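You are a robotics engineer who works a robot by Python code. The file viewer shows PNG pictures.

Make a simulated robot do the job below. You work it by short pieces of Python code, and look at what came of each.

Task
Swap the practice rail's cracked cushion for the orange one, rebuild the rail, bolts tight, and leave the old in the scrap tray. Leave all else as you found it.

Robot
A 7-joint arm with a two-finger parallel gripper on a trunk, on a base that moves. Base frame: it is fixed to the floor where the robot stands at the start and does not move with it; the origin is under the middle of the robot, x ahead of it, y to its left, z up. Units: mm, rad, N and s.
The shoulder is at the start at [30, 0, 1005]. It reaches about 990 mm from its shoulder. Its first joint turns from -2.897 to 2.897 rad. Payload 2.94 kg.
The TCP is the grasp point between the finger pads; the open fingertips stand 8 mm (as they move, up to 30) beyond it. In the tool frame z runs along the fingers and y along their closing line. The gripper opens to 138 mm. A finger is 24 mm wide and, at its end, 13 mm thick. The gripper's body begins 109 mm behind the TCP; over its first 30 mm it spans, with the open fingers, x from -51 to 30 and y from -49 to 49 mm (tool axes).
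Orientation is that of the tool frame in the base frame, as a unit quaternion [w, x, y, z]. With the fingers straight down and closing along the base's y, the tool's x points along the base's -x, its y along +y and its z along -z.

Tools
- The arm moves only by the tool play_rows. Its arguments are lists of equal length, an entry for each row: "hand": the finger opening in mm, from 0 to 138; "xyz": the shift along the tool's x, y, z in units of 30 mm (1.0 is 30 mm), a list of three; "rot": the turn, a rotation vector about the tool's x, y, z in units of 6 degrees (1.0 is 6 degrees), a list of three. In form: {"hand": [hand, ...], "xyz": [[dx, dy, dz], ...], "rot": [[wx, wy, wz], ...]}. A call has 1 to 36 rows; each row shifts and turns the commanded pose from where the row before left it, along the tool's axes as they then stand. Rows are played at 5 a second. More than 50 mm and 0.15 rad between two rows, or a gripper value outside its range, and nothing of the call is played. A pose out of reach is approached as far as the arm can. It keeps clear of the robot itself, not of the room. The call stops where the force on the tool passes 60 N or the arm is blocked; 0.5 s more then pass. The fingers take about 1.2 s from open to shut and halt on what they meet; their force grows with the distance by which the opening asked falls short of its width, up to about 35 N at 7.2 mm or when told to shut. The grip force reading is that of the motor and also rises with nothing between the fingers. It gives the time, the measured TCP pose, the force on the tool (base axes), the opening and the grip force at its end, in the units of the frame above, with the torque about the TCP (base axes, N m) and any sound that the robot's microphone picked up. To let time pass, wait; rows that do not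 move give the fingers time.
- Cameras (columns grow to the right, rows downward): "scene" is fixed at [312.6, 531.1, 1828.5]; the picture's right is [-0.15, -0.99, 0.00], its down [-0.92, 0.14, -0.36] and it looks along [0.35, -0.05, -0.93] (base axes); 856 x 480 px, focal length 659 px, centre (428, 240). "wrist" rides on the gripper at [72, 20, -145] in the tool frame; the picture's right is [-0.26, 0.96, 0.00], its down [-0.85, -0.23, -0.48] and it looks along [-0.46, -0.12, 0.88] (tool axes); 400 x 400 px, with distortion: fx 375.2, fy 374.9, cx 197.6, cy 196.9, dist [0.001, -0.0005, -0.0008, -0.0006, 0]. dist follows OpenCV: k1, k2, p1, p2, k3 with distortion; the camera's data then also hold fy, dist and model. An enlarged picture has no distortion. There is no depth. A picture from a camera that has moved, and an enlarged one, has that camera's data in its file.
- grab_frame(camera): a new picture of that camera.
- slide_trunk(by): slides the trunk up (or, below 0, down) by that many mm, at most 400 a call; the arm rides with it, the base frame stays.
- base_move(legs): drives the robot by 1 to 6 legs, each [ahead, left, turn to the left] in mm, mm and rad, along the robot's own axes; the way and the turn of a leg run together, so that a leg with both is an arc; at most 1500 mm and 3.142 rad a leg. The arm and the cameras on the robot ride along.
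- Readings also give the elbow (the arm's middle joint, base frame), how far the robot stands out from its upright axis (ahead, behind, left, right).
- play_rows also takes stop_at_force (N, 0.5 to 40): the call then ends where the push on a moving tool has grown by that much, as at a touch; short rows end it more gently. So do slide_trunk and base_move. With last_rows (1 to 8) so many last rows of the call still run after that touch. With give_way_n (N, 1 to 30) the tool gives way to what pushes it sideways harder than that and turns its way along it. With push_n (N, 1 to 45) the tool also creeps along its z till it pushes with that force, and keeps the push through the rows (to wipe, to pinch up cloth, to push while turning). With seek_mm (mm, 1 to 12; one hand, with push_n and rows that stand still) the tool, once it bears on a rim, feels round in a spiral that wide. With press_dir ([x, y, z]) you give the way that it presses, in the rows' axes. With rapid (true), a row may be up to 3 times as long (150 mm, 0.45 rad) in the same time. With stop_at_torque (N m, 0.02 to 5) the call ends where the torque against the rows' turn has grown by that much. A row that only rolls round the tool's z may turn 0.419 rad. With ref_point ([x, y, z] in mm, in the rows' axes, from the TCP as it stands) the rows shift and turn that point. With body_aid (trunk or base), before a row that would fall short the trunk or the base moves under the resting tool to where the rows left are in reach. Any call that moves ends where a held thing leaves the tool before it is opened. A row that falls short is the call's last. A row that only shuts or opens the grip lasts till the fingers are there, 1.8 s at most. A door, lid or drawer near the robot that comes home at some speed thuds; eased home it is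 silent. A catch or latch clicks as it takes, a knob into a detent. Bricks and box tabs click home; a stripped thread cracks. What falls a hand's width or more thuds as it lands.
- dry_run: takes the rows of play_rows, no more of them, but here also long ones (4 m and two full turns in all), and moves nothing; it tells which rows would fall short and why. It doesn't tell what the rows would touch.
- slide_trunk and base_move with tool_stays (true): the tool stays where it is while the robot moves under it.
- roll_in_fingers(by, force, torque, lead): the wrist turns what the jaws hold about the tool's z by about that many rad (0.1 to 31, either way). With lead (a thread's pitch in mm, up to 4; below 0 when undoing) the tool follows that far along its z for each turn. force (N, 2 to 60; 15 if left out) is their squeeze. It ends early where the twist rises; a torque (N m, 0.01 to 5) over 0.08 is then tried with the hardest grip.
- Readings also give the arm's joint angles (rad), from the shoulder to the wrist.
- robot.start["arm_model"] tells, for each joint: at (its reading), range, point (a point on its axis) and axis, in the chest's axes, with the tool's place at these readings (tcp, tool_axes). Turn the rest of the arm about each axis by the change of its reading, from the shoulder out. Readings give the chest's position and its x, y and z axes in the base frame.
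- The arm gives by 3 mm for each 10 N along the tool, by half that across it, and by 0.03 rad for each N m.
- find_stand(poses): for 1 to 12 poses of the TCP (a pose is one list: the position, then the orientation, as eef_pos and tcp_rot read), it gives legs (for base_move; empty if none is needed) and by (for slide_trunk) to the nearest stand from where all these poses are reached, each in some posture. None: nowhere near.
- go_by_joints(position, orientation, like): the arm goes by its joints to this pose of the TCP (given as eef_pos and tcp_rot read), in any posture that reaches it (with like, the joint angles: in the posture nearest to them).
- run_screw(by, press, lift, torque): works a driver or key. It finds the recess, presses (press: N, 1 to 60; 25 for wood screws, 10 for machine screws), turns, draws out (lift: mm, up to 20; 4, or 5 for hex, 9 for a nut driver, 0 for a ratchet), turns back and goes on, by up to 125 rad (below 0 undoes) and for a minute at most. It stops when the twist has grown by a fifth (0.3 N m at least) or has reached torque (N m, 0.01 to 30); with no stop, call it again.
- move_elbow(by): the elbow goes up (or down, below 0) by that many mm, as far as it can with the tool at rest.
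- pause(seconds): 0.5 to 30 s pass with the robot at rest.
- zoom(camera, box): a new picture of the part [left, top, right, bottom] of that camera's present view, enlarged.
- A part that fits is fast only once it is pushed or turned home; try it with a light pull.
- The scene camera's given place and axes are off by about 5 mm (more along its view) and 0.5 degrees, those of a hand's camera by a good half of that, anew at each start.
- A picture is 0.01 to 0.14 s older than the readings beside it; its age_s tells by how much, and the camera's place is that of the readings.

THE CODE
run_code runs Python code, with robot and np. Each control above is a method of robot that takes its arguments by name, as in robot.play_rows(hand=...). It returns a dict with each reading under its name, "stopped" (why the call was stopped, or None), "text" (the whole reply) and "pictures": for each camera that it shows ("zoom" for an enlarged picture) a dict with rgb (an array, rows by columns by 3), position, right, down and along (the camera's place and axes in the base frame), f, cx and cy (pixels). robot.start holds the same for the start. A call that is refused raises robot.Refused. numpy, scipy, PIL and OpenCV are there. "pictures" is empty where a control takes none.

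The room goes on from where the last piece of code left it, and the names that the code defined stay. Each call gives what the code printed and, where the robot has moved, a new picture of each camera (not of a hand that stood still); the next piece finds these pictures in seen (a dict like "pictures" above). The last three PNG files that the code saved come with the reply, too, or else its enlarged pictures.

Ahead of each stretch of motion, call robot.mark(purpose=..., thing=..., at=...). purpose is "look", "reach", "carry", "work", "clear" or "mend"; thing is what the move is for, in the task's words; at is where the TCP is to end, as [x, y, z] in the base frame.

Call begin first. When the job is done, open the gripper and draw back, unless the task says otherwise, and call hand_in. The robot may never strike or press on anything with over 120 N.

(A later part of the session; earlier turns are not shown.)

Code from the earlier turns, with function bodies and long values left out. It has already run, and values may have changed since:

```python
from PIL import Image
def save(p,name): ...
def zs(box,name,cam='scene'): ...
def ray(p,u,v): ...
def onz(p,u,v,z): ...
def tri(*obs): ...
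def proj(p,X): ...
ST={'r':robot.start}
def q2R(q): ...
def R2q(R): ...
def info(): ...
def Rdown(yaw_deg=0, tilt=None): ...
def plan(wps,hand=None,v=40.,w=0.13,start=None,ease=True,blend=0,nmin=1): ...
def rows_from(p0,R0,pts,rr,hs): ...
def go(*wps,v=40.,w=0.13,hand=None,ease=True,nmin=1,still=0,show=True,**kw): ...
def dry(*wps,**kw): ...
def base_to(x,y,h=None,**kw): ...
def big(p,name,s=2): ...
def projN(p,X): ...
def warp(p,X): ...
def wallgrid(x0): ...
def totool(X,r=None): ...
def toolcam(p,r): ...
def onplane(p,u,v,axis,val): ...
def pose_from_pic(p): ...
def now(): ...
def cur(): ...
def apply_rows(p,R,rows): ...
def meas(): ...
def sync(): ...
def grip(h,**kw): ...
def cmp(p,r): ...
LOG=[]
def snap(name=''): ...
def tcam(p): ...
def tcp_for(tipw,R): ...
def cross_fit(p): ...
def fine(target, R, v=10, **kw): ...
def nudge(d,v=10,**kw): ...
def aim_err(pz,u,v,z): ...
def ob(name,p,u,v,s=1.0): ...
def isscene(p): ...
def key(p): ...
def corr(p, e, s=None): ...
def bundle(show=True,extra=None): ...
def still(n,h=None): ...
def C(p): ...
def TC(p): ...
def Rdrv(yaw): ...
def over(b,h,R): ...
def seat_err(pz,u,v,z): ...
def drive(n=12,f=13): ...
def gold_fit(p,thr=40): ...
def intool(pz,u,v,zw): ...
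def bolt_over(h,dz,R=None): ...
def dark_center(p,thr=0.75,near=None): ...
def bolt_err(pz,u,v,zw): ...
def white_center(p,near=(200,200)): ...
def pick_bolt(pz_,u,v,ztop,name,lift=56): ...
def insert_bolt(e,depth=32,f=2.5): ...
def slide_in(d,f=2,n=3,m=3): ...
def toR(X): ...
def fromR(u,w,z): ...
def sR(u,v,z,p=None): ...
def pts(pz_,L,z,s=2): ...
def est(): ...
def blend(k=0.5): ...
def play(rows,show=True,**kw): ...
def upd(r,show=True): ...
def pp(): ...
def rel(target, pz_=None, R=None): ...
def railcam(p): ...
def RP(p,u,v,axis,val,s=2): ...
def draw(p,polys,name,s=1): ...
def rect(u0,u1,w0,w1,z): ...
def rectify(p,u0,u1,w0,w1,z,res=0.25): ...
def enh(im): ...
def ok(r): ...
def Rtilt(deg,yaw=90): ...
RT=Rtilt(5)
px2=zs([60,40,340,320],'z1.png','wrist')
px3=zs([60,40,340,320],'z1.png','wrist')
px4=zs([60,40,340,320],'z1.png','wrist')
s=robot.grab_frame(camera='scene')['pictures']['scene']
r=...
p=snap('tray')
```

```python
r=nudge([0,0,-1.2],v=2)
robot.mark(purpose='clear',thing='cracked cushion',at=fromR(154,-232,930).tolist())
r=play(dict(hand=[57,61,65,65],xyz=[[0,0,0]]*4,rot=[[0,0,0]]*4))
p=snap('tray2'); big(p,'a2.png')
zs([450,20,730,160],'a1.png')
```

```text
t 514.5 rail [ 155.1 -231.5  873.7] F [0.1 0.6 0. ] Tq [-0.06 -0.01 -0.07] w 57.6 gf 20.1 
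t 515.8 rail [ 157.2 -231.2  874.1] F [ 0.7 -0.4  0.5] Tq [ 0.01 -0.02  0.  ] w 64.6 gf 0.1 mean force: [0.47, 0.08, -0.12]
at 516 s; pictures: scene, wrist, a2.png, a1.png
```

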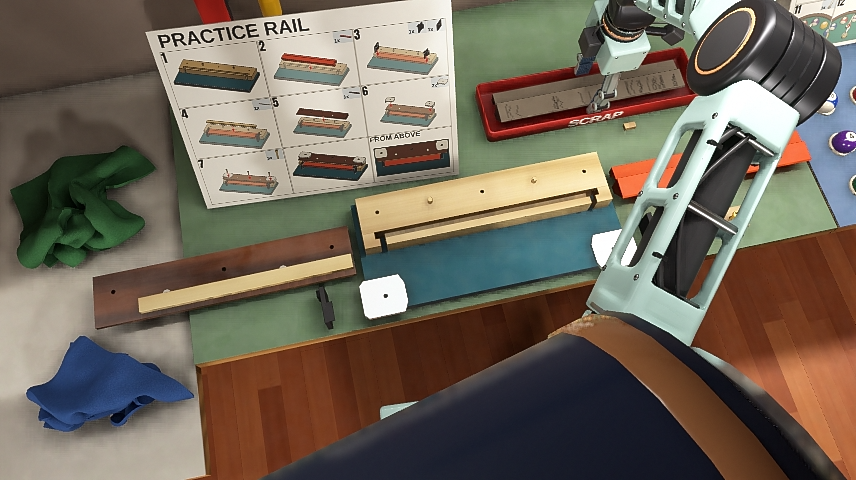

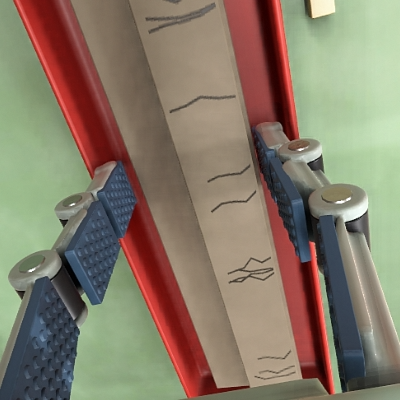

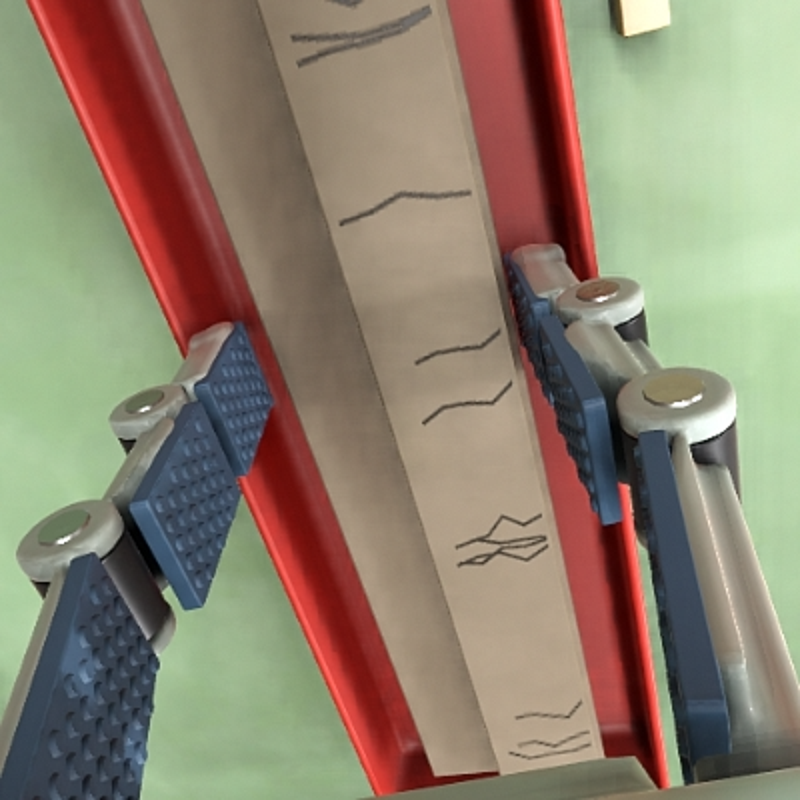

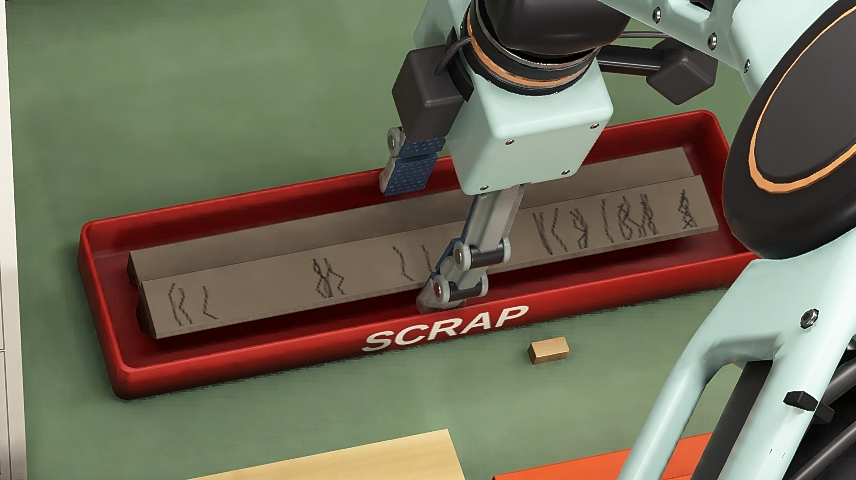

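```python
c,_=cur(); print(toR(c))
cr=toR(c)
r=go((fromR(cr[0]-2,cr[1],cr[2]+24),RT,65),v=8)
if ok(r):
    robot.mark(purpose='reach',thing='orange cushion',at=fromR(-22.7,-390,869).tolist())
    r=go((fromR(145,-238,935),RT,68),(fromR(20,-360,935),RT,72),(fromR(-26,-390,909),RT,72),v=35,still=1)
    pp()
po1=snap('po1'); big(po1,'a2.png')
zs([560,60,856,240],'a1.png')
print([(i,l[0]) for i,l in enumerate(LOG)][-25:])
```

```text
[ 154.5 -232.   872.5]
t 517.1 rail [ 153.4 -231.4  896.7] F [ 0.1 -0.6 -0.5] Tq [ 0.01  0.03 -0.02] w 64.5 gf 0.1 
t 519.7 rail [ -27.1 -391.7  909.6] F [-0.7  0.2  0.5] Tq [-0.03 -0.02  0.  ] w 70.8 gf 0.0 
  cam rail [ -25.99 -391.46  907.65] z [0.0866, 0.0039, -0.9962] yaw 93.92 | err [ 0.11 -1.46 -1.35] [-0.002, 0.0003, 0.0021]
[(10, 'e3'), (11, 'f1'), (12, 'g0'), (13, 'g1'), (14, 'h1'), (15, 'k2'), (16, 'm1'), (17, 'n1'), (18, 'q1'), (19, 'q2'), (20, 'q3'), (21, 'cap1'), (22, 't1'), (23, 't4'), (24, 'u1'), (25, 'elup'), (26, 'v1'), (27, 'erup'), (28, 'v6'), (29, 'x1'), (30, 'y1'), (31, 'x'), (32, 'tray'), (33, 'tray2'), (34, 'po1')]
at 520 s; pictures: scene, wrist, a2.png, a1.png
```

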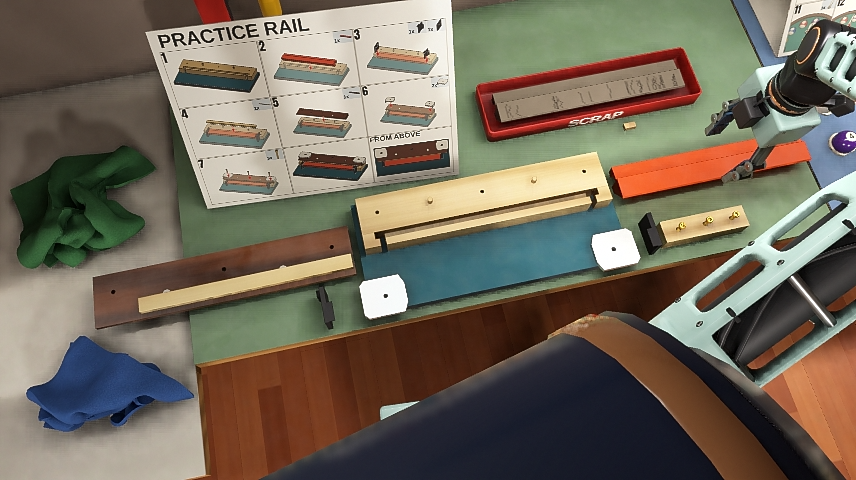

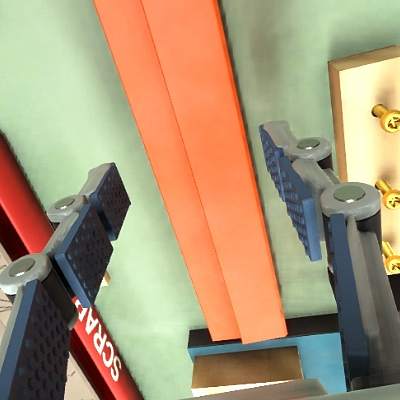

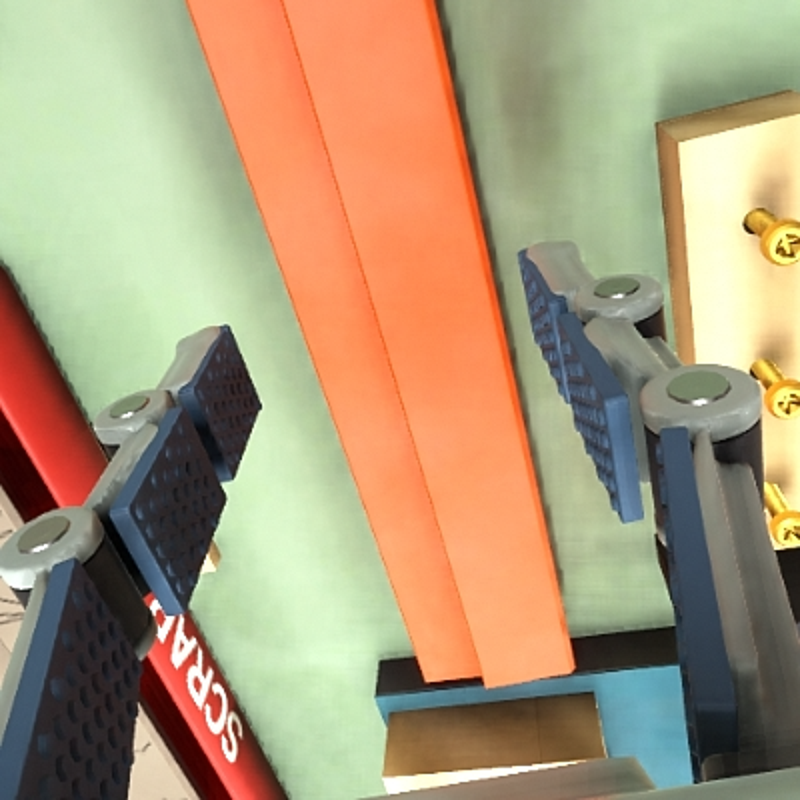

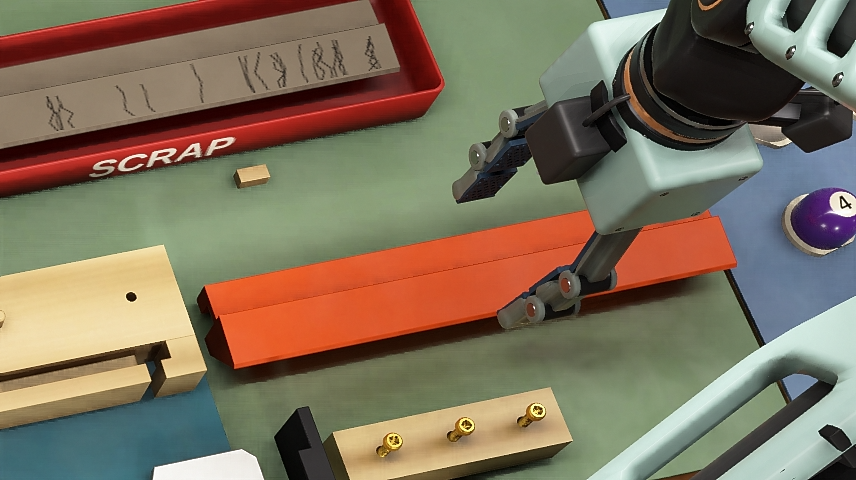

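```python
for i in (29,30,31,34):
    p=LOG[i][1]; a,R=pose_from_pic(p); print(LOG[i][0],toR(a),R.as_matrix()[:,2].round(4), LOG[i][2]['width'])
big(LOG[29][1],'a1.png'); big(LOG[30][1],'a3.png')
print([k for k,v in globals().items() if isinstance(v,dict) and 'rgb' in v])
```

```text
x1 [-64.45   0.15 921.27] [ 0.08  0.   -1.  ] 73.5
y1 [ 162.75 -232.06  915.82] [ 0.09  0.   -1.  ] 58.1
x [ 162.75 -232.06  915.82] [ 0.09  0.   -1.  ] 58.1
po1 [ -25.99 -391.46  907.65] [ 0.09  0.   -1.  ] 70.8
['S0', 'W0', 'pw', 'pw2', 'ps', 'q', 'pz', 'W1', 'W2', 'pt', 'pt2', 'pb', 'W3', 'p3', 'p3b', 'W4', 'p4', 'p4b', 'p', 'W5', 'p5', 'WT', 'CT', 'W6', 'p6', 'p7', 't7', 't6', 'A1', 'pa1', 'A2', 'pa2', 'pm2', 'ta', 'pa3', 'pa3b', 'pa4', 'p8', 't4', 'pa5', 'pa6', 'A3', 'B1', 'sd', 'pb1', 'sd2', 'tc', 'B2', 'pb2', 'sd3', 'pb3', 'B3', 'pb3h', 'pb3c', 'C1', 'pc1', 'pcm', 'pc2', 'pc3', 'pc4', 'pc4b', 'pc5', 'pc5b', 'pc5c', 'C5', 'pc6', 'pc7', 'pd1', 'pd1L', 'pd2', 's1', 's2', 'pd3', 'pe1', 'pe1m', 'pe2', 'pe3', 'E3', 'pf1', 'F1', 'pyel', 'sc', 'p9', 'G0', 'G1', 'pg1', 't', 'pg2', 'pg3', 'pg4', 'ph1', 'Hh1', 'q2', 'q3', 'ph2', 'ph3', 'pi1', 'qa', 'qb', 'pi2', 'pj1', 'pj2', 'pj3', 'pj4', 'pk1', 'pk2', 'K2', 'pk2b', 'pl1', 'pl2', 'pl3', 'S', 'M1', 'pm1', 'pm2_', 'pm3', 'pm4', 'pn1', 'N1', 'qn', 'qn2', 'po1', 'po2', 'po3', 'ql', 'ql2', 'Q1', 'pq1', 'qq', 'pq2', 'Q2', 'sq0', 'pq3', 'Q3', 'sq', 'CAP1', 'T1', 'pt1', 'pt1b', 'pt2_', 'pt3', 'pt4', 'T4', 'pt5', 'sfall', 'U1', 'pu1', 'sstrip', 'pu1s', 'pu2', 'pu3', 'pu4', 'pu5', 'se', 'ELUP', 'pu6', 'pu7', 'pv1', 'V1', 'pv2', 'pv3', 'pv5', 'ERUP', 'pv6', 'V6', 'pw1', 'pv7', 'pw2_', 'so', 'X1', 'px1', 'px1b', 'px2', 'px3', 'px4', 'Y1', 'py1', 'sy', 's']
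at 520 s; pictures: a1.png, a3.png
```

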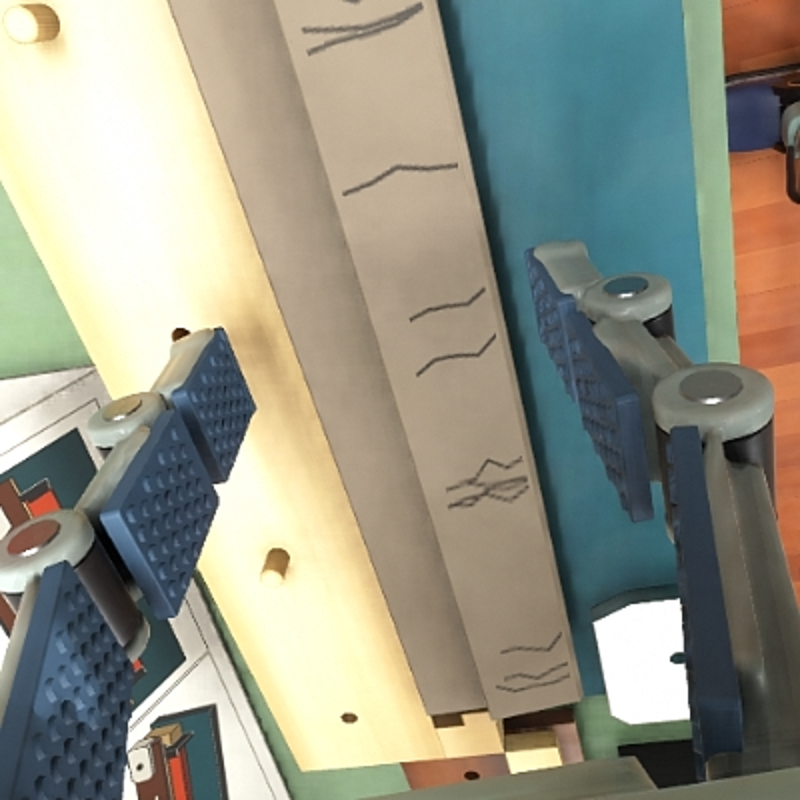

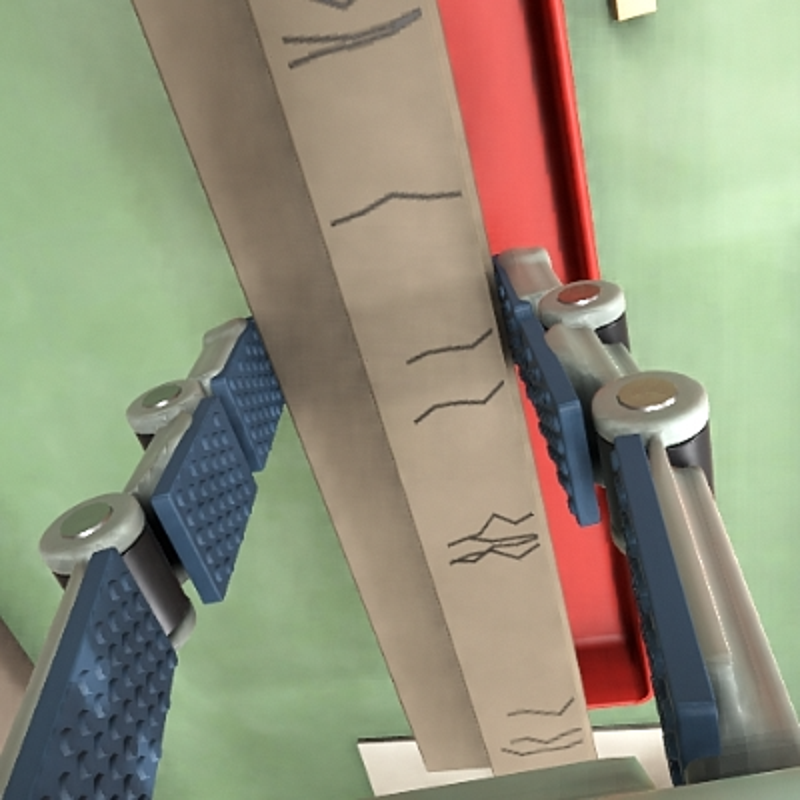

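```python
X1_=LOG[29][1]; OR1=po1
print('old rear',pts(X1_,[(170,0),(300,360),(428,714)],877))
print('old step',pts(X1_,[(272,0),(491,718)],882))
print('old nose',pts(X1_,[(581,700)],875))
for dz in (-25.5,-26.5):
  print('new rear',pts(OR1,[(188,0),(307,343),(426,682)],877+dz))
  print('new step',pts(OR1,[(283,0),(485,688)],882+dz))
  print('new nose',pts(OR1,[(576,670)],875+dz))
po1z=zs([170,280,330,380],'a1.png','wrist')
for nm in ('px2','px3','px4'):
    print(nm,toR(pose_from_pic(globals()[nm])[0]),globals()[nm]['f'])
save(px3,'a2.png'); save(px4,'a3.png')
```

```text
old rear [[-33.44 -81.63 877.  ]
 [-33.54  11.58 877.  ]
 [-33.82 164.39 877.  ]]
old step [[-57.25 -75.57 882.  ]
 [-57.81 163.67 882.  ]]
old nose [[-90.49 167.76 875.  ]]
new rear [[   5.32 -472.67  851.5 ]
 [   5.41 -379.53  851.5 ]
 [   4.97 -230.15  851.5 ]]
new step [[ -18.19 -466.77  856.5 ]
 [ -18.01 -229.39  856.5 ]]
new nose [[ -52.27 -225.68  849.5 ]]
new rear [[   5.65 -472.72  850.5 ]
 [   5.75 -379.12  850.5 ]
 [   5.31 -228.98  850.5 ]]
new step [[ -17.97 -466.8   855.5 ]
 [ -17.79 -228.18  855.5 ]]
new nose [[ -52.23 -224.5   848.5 ]]
px2 [-63.77   0.42 894.78] 535.6
px3 [-62.89  -0.63 895.57] 535.6
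px4 [-62.84   1.04 905.87] 535.6
at 520 s; pictures: a1.png, a2.png, a3.png
```

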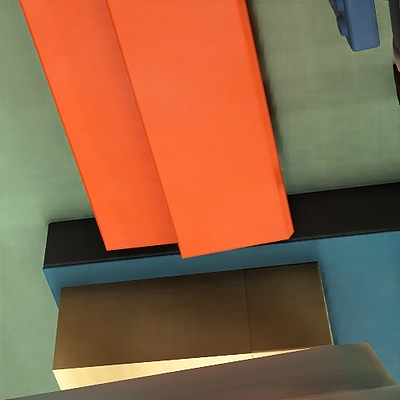

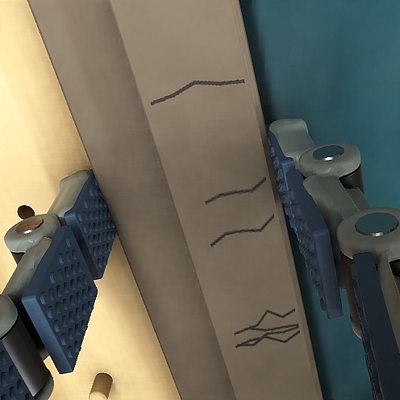

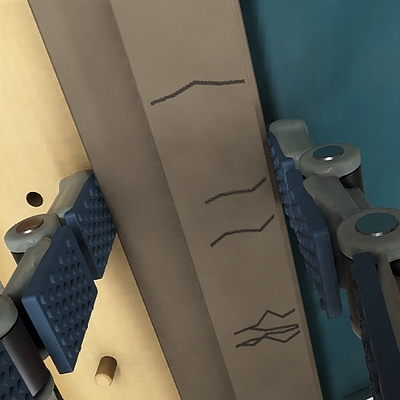

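```python
t=rel(fromR(-63.3+39.6,-391,869.6),OR1); print(toR(t))
r=go((t,RT,71),v=9,still=1); ok(r); pp()
OR2=snap('or2'); big(OR2,'a2.png')
por2=zs([60,40,340,320],'a1.png','wrist'); big(por2,'a1.png'); big(px2,'a3.png')
print(px2['cx'],px2['cy'],por2['cx'],por2['cy'],px2['f'],por2['f'])
```

```text
[ -23.71 -389.54  870.95]
t 521.2 rail [ -22.9 -388.8  872.3] F [-0.1 -0.2  0.6] Tq [-0.03  0.   -0.06] w 70.8 gf 0.1 
  cam rail [ -22.35 -389.24  871.7 ] z [0.0852, 0.0064, -0.9963] yaw 93.91 | err [1.34 0.39 0.75] [0.0005, 0.0017, 0.0022]
196.4 223.9 196.4 223.9 535.6 535.6
at 521 s; pictures: scene, wrist, a2.png, a1.png, a3.png
```

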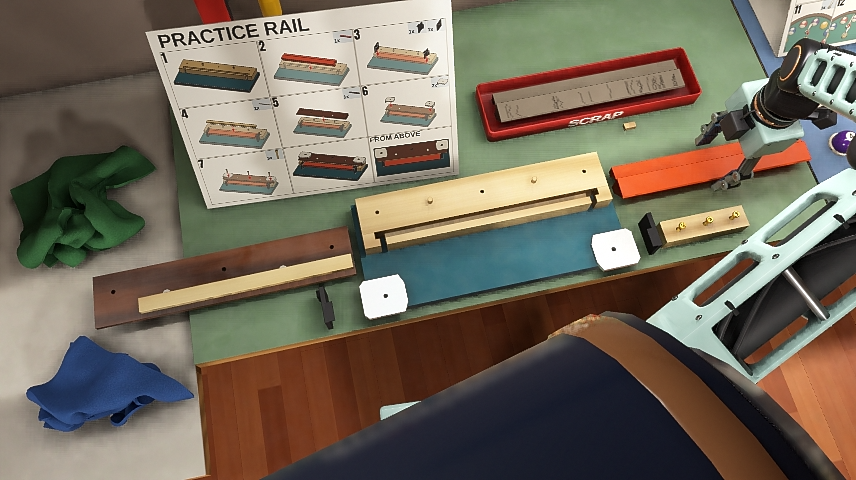

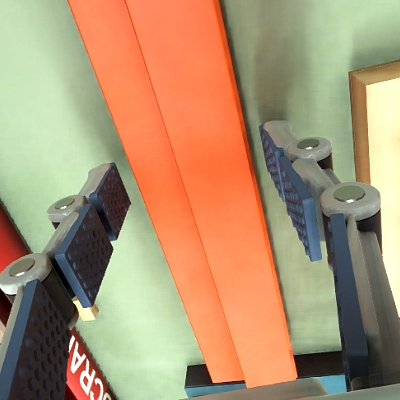

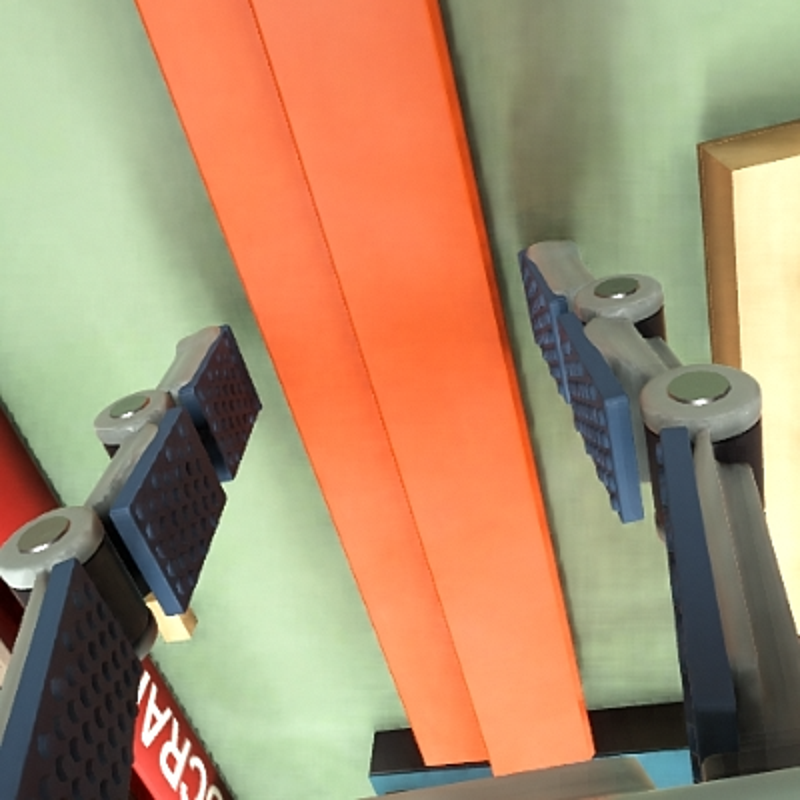

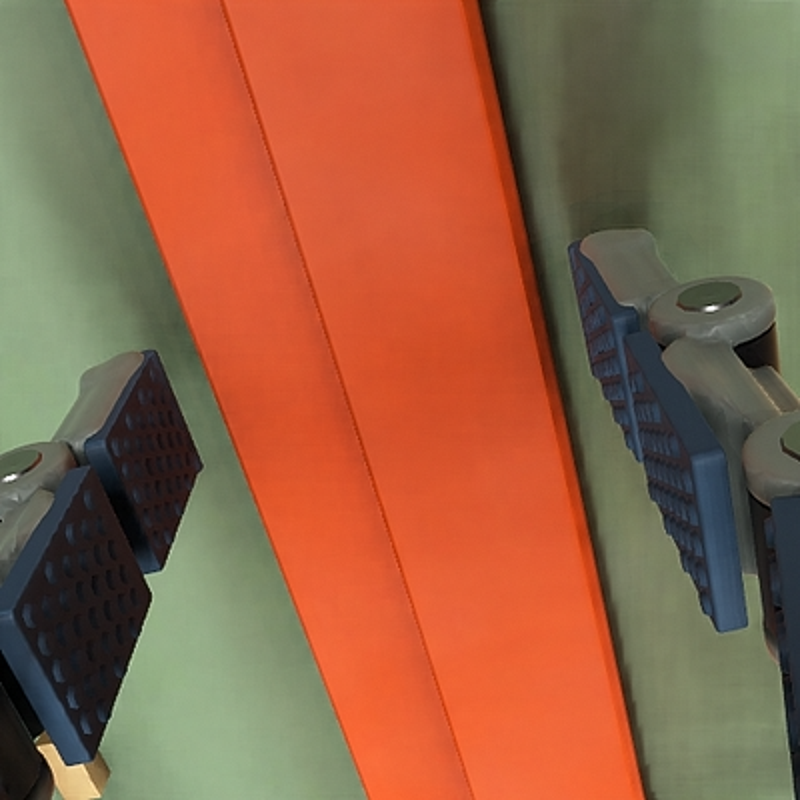

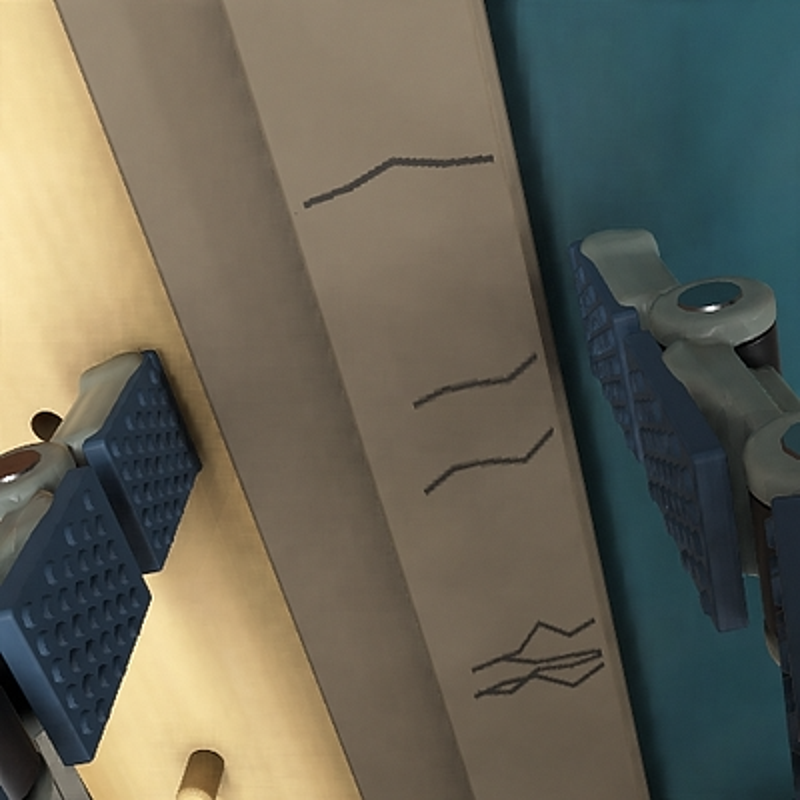

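```python
so1=zs([595,152,665,212],'a1.png'); so2=zs([475,75,545,135],'a2.png')
print(so1['rgb'].shape)
def boost(p,name,g=0.55,s=2):
    im=(255*(p['rgb']/255.)**g).astype(np.uint8); Image.fromarray(im).resize((im.shape[1]*s,im.shape[0]*s),Image.BICUBIC).save(name)
boost(so1,'a1.png'); boost(so2,'a2.png')
por3=zs([190,330,310,400],'a3.png','wrist'); boost(por3,'a3.png',1.0); print(por3['rgb'].shape)
```

```text
(480, 856, 3)
(400, 400, 3)
at 521 s; pictures: a1.png, a2.png, a3.png
```

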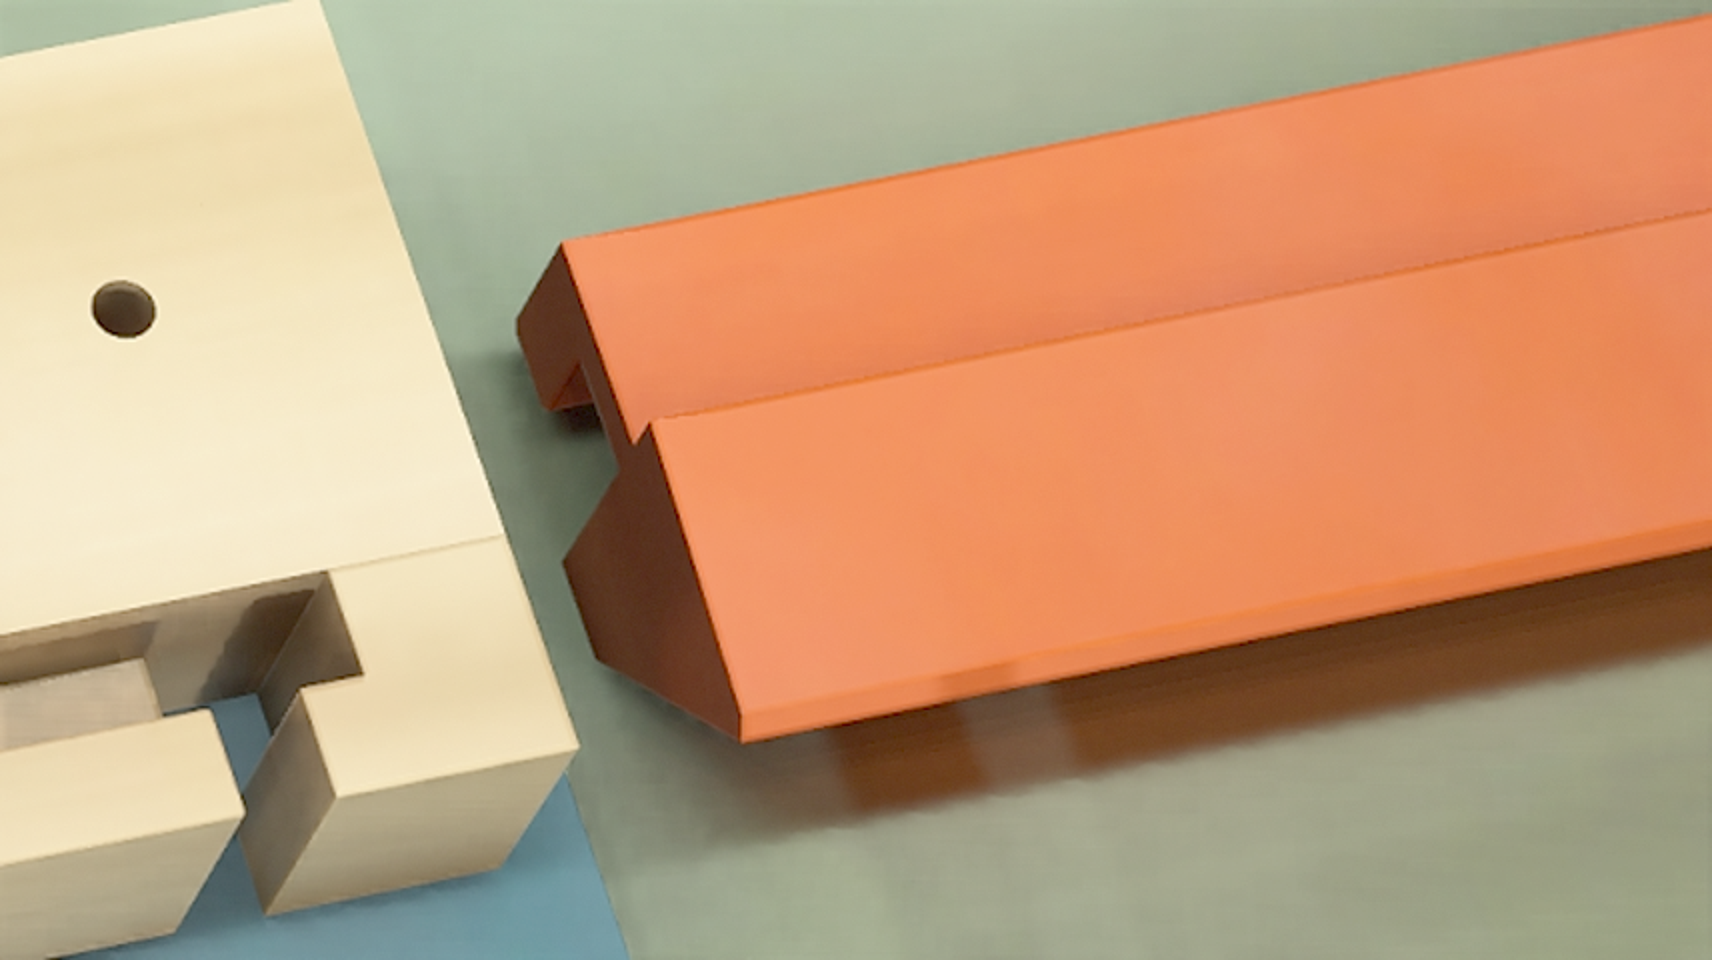

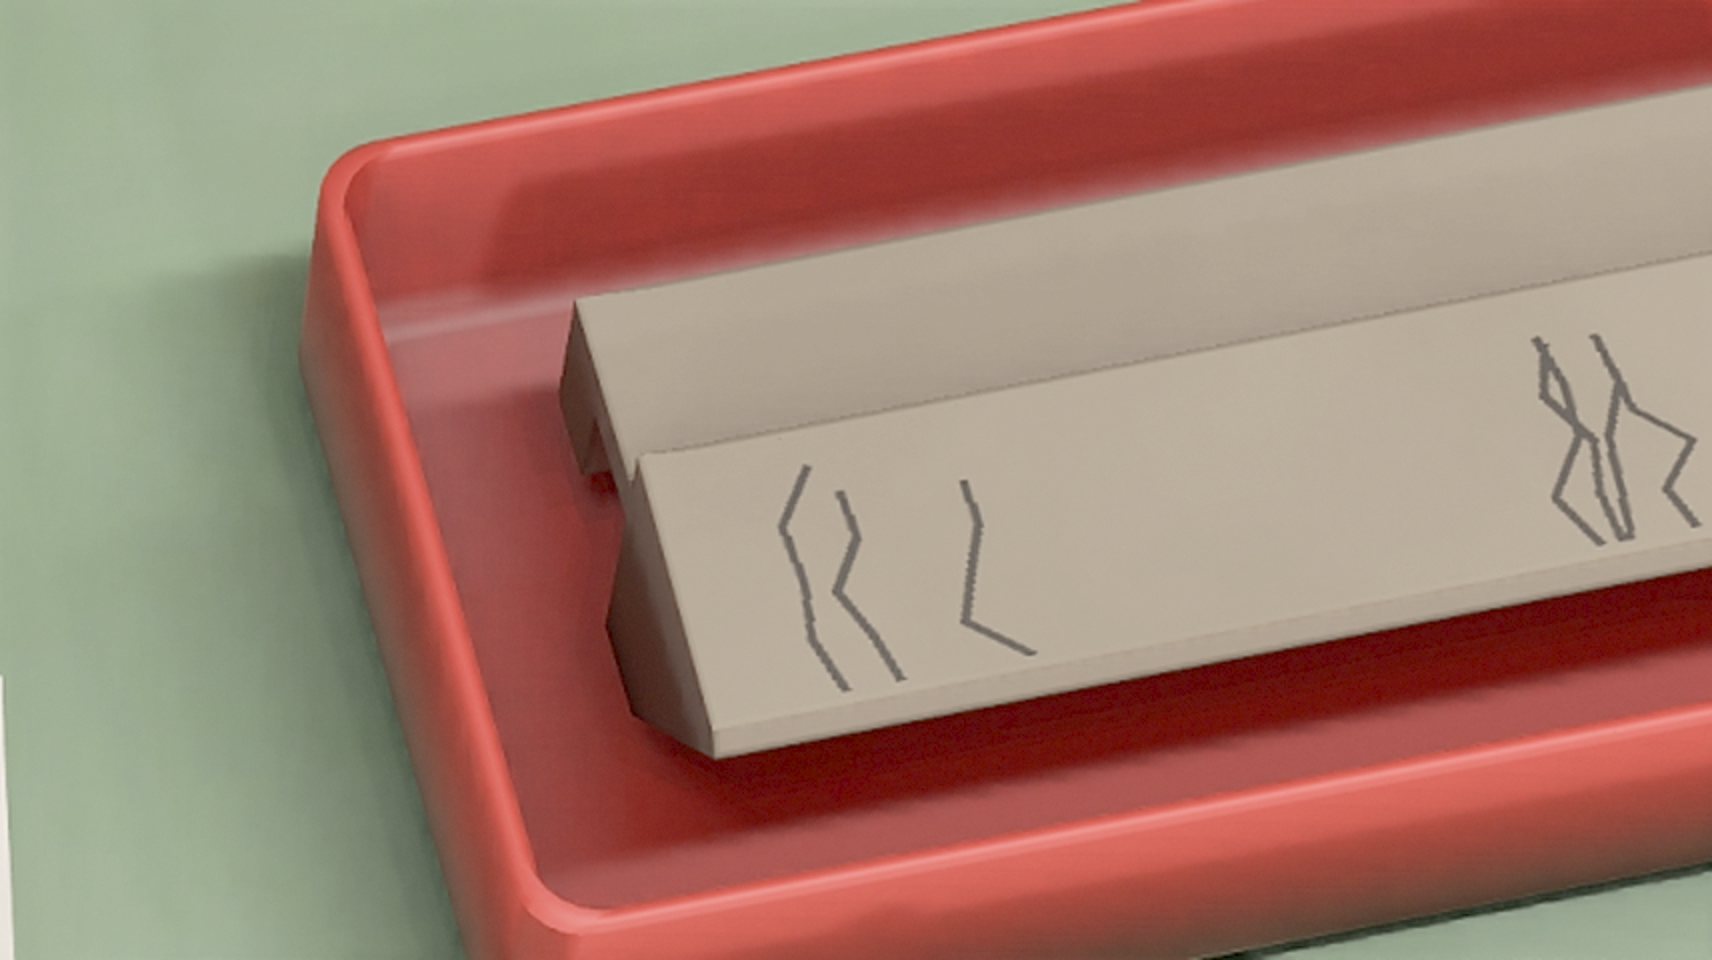

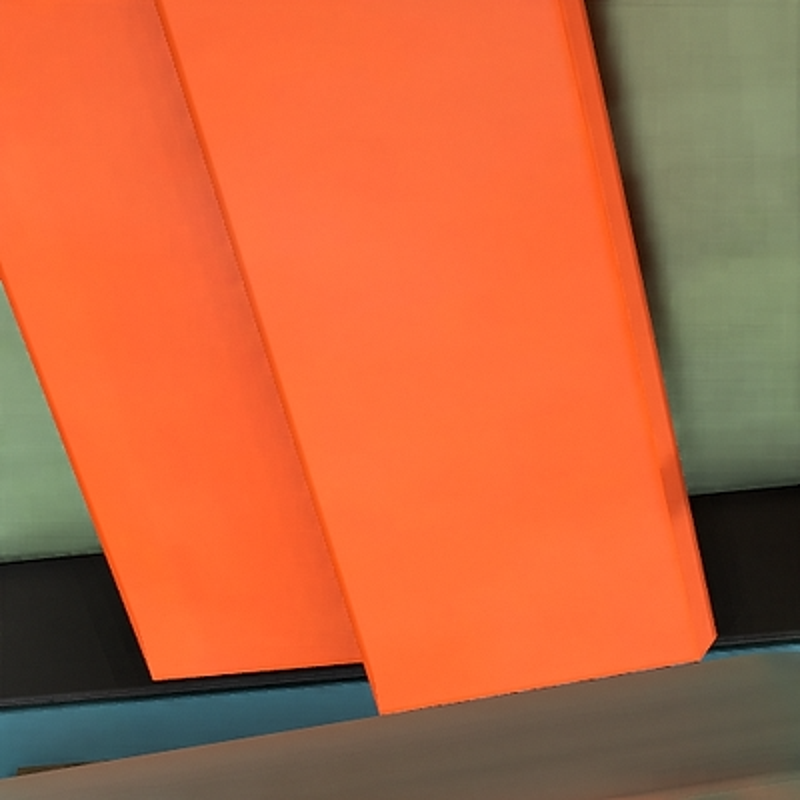

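```python
prof=[(565,242),(517,320),(518,337),(549,410),(581,364),(619,469),(564,566),(596,657),(743,742),(742,711),(653,419),(635,444)]
for q_ in prof: print(q_,RP(so1,*q_,'w',-225.5))
print('body corner',RP(so1,578,746,'z',871),RP(so1,329,571,'z',871))
# triangulate
def tri2(a,qa,b,qb,sa=2,sb=2):
    oa,da=ray(C(a),qa[0]/sa,qa[1]/sa); ob,db=ray(C(b),qb[0]/sb,qb[1]/sb)
    t_=np.linalg.lstsq(np.stack([da,-db],1),ob-oa,rcond=None)[0]; A=oa+da*t_[0];B=ob+db*t_[1]; return toR((A+B)/2),np.linalg.norm(A-B).round(2)
print(tri2(so1,(565,242),por3,(153,680)),tri2(so1,(653,419),por3,(379,715)),tri2(so1,(743,742),por3,(717,637)))
# old cushion in the hand: same corners in Y1 and X1
print('old',pts(X1_,[(428,714)],877),pts(X1_,[(491,718)],882),pts(X1_,[(581,700)],875))
Y1_=LOG[30][1]
ty=TC(Y1_); to=TC(OR2)
for nm,cam,L in (('old',ty,[(426,769),(494,775),(597,758)]),('new',to,[(425,765),(495,776),(595,754)])):
    print(nm,[onplane(cam,u/2,v/2,0,-165).round(1) for u,v in L])
```

```text
(565, 242) [   7.6  -225.5   849.43]
(517, 320) [   7.87 -225.5   830.88]
(518, 337) [   6.47 -225.5   829.64]
(549, 410) [  -2.94 -225.5   831.02]
(581, 364) [  -3.45 -225.5   842.89]
(619, 469) [ -15.92 -225.5   843.17]
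(564, 566) [ -16.62 -225.5   821.12]
(596, 657) [ -27.43 -225.5   821.21]
(743, 742) [ -50.63 -225.5   849.88]
(742, 711) [ -48.19 -225.5   852.23]
(653, 419) [ -16.24 -225.5   855.56]
(635, 444) [ -15.96 -225.5   849.15]
body corner [ -55.41 -200.4   871.  ] [ -31.82 -181.91  871.  ]
(array([   7.42, -225.36,  849.75]), np.float64(0.08)) (array([ -16.42, -225.41,  855.75]), np.float64(0.18)) (array([ -50.89, -225.35,  850.25]), np.float64(0.23))
old [[-33.82 164.39 877.  ]] [[-57.81 163.67 882.  ]] [[-90.49 167.76 875.  ]]
old [array([-165. ,  -28.4,   24.2]), array([-165. ,   -4.8,   17.8]), array([-165. ,   30.2,   17.9])]
new [array([-165. ,  -28.7,   25.8]), array([-165. ,   -4.5,   17.4]), array([-165. ,   29.9,   19.4])]
at 521 s; pictures: none, as the robot has not moved
```

```python
r=nudge([0,0,-4.4],v=3,still=1); pp()
por4=zs([60,40,340,320],'a1.png','wrist'); big(por4,'a1.png')
r=grip(52.5); r=play(still(2)); pp()
por5=zs([60,40,340,320],'a2.png','wrist'); big(por5,'a2.png'); big(px3,'a3.png')
```

```text
t 522.1 rail [ -22.7 -389.4  866.2] F [-0.3 -0.4  0.2] Tq [ 0.01  0.   -0.02] w 70.8 gf 0.1 
  cam rail [ -23.5  -389.48  866.43] z [0.0853, 0.0055, -0.9963] yaw 93.95 | err [ 0.21  0.07 -0.12] [-0.0005, 0.0017, 0.0028]
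t 523.3 rail [ -22.8 -388.8  866.7] F [0.3 1.2 2.6] Tq [-0.03  0.03  0.  ] w 57.6 gf 20.6 mean force: [0.39, 0.17, 1.03]
t 523.8 rail [ -22.8 -388.8  866.7] F [-0.7  0.5  2.3] Tq [ 0.    0.   -0.05] w 57.6 gf 20.2 mean force: [0.36, 0.24, 2.92]
  cam rail [ -22.45 -388.89  866.28] z [0.0869, 0.0027, -0.9962] yaw 93.83 | err [ 1.21  0.73 -0.26] [-0.0031, 0.0001, 0.0004]
at 524 s; pictures: scene, wrist, a1.png, a2.png, a3.png
```

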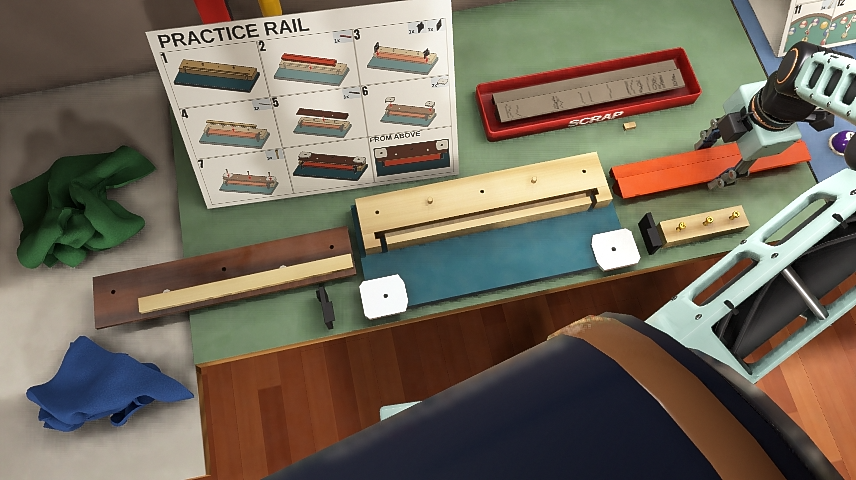

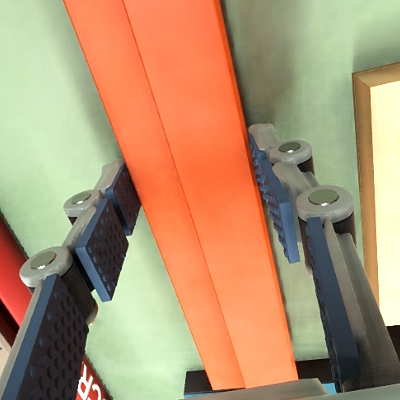

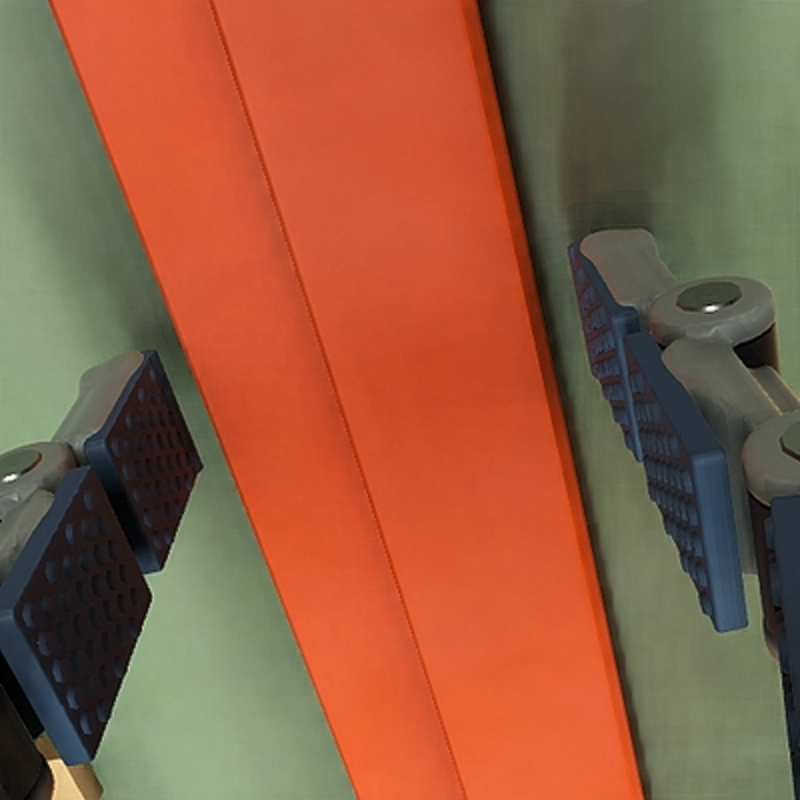

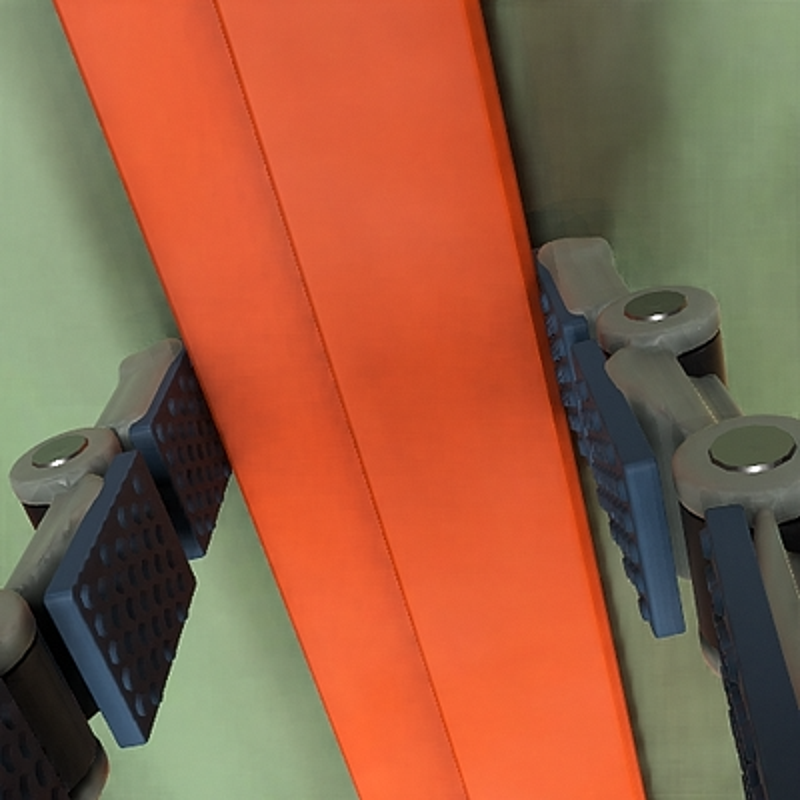

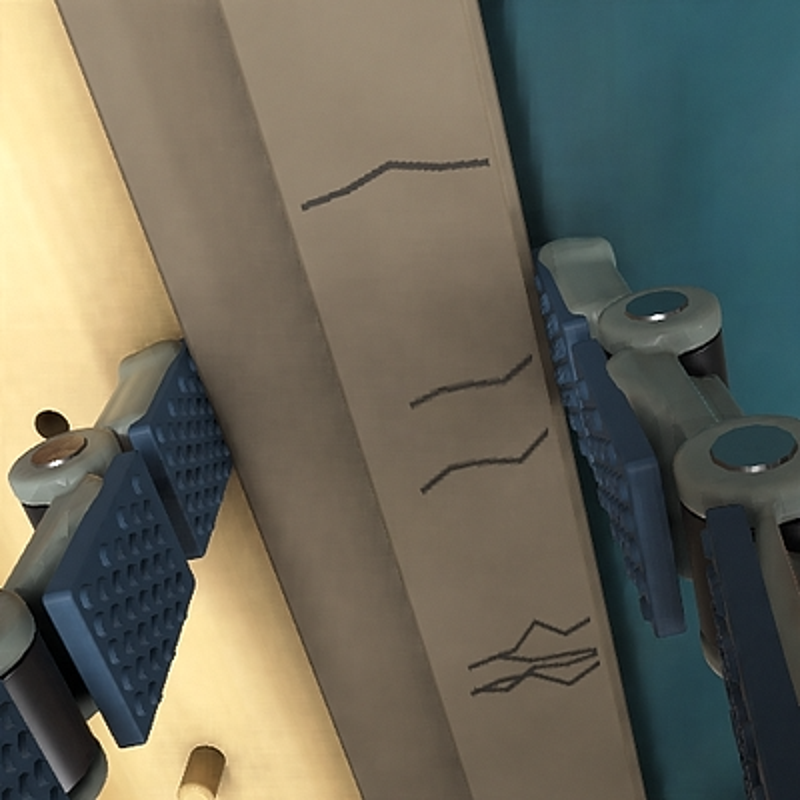

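```python
robot.mark(purpose='carry',thing='orange cushion into the groove',at=fromR(-63,0,895.5).tolist())
c=toR(cur()[0])
r=go((fromR(c[0],c[1],c[2]+14),RT),v=6)
por6=zs([60,40,340,320],'a1.png','wrist'); big(por6,'a1.png')
d=np.abs(por6['rgb'].astype(int)-por5['rgb']).mean(2); print(r['width'],r['force'])
```

```text
t 525.0 rail [ -23.7 -388.3  879.9] F [ 0.1 -0.1 -3.2] Tq [ 0.02 -0.01  0.  ] w 57.6 gf 20.3 
57.6 [0.1, -0.1, -3.2]
at 525 s; pictures: scene, wrist, a1.png
```

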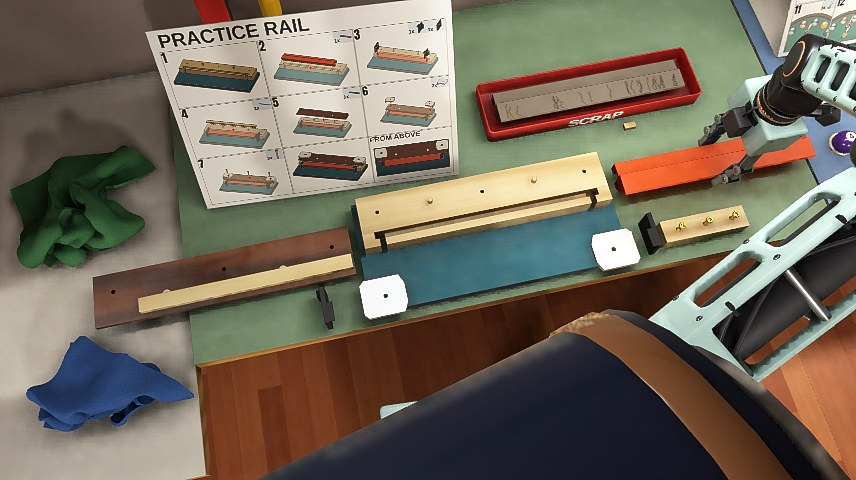

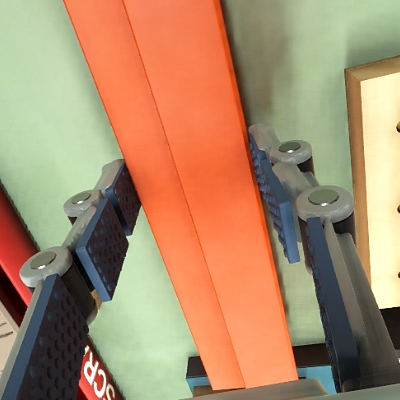

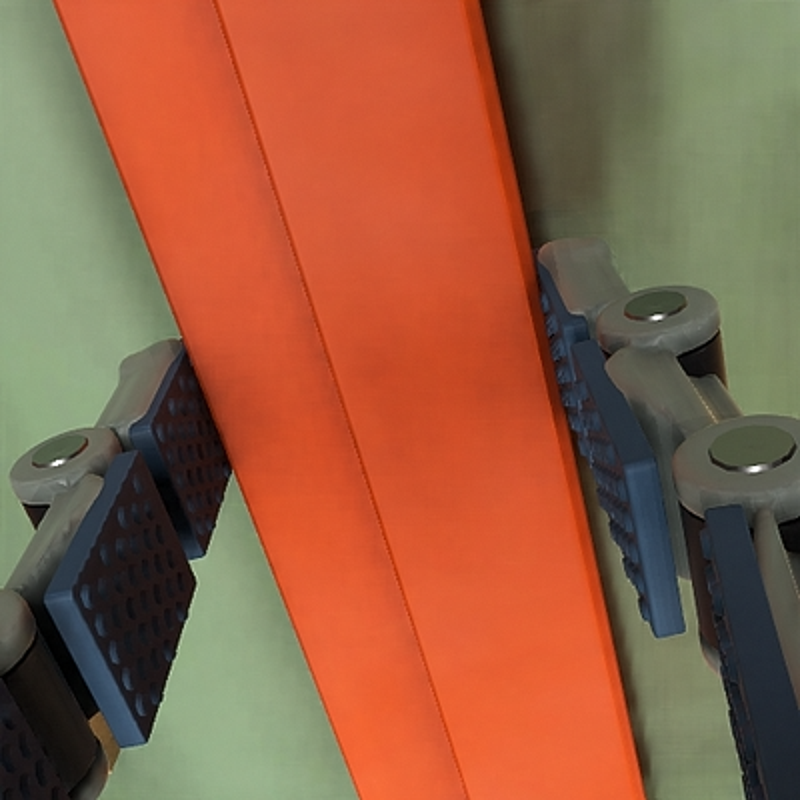

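```python
r=go((fromR(-24,-389,925),RT),(fromR(-35,-360,938),RT),(fromR(-63.5,-30,938),RT),(fromR(-63.5,0,931),RT),(fromR(-63.5,0,920),RT),v=18,still=1); ok(r); pp()
OR3=snap('or3'); big(OR3,'a1.png')
por7=zs([60,40,340,320],'a2.png','wrist'); big(por7,'a2.png')
zs([350,120,640,280],'a3.png')
```

```text
t 530.8 rail [-63.6   0.9 917.9] F [ 0.1  0.  -4. ] Tq [ 0.03  0.03 -0.04] w 57.6 gf 20.4 
  cam rail [-62.62  -0.03 917.87] z [0.0842, 0.005, -0.9964] yaw 93.89 | err [ 0.88  0.02 -2.13] [-0.0009, 0.0028, 0.0017]
at 531 s; pictures: scene, wrist, a1.png, a2.png, a3.png
```

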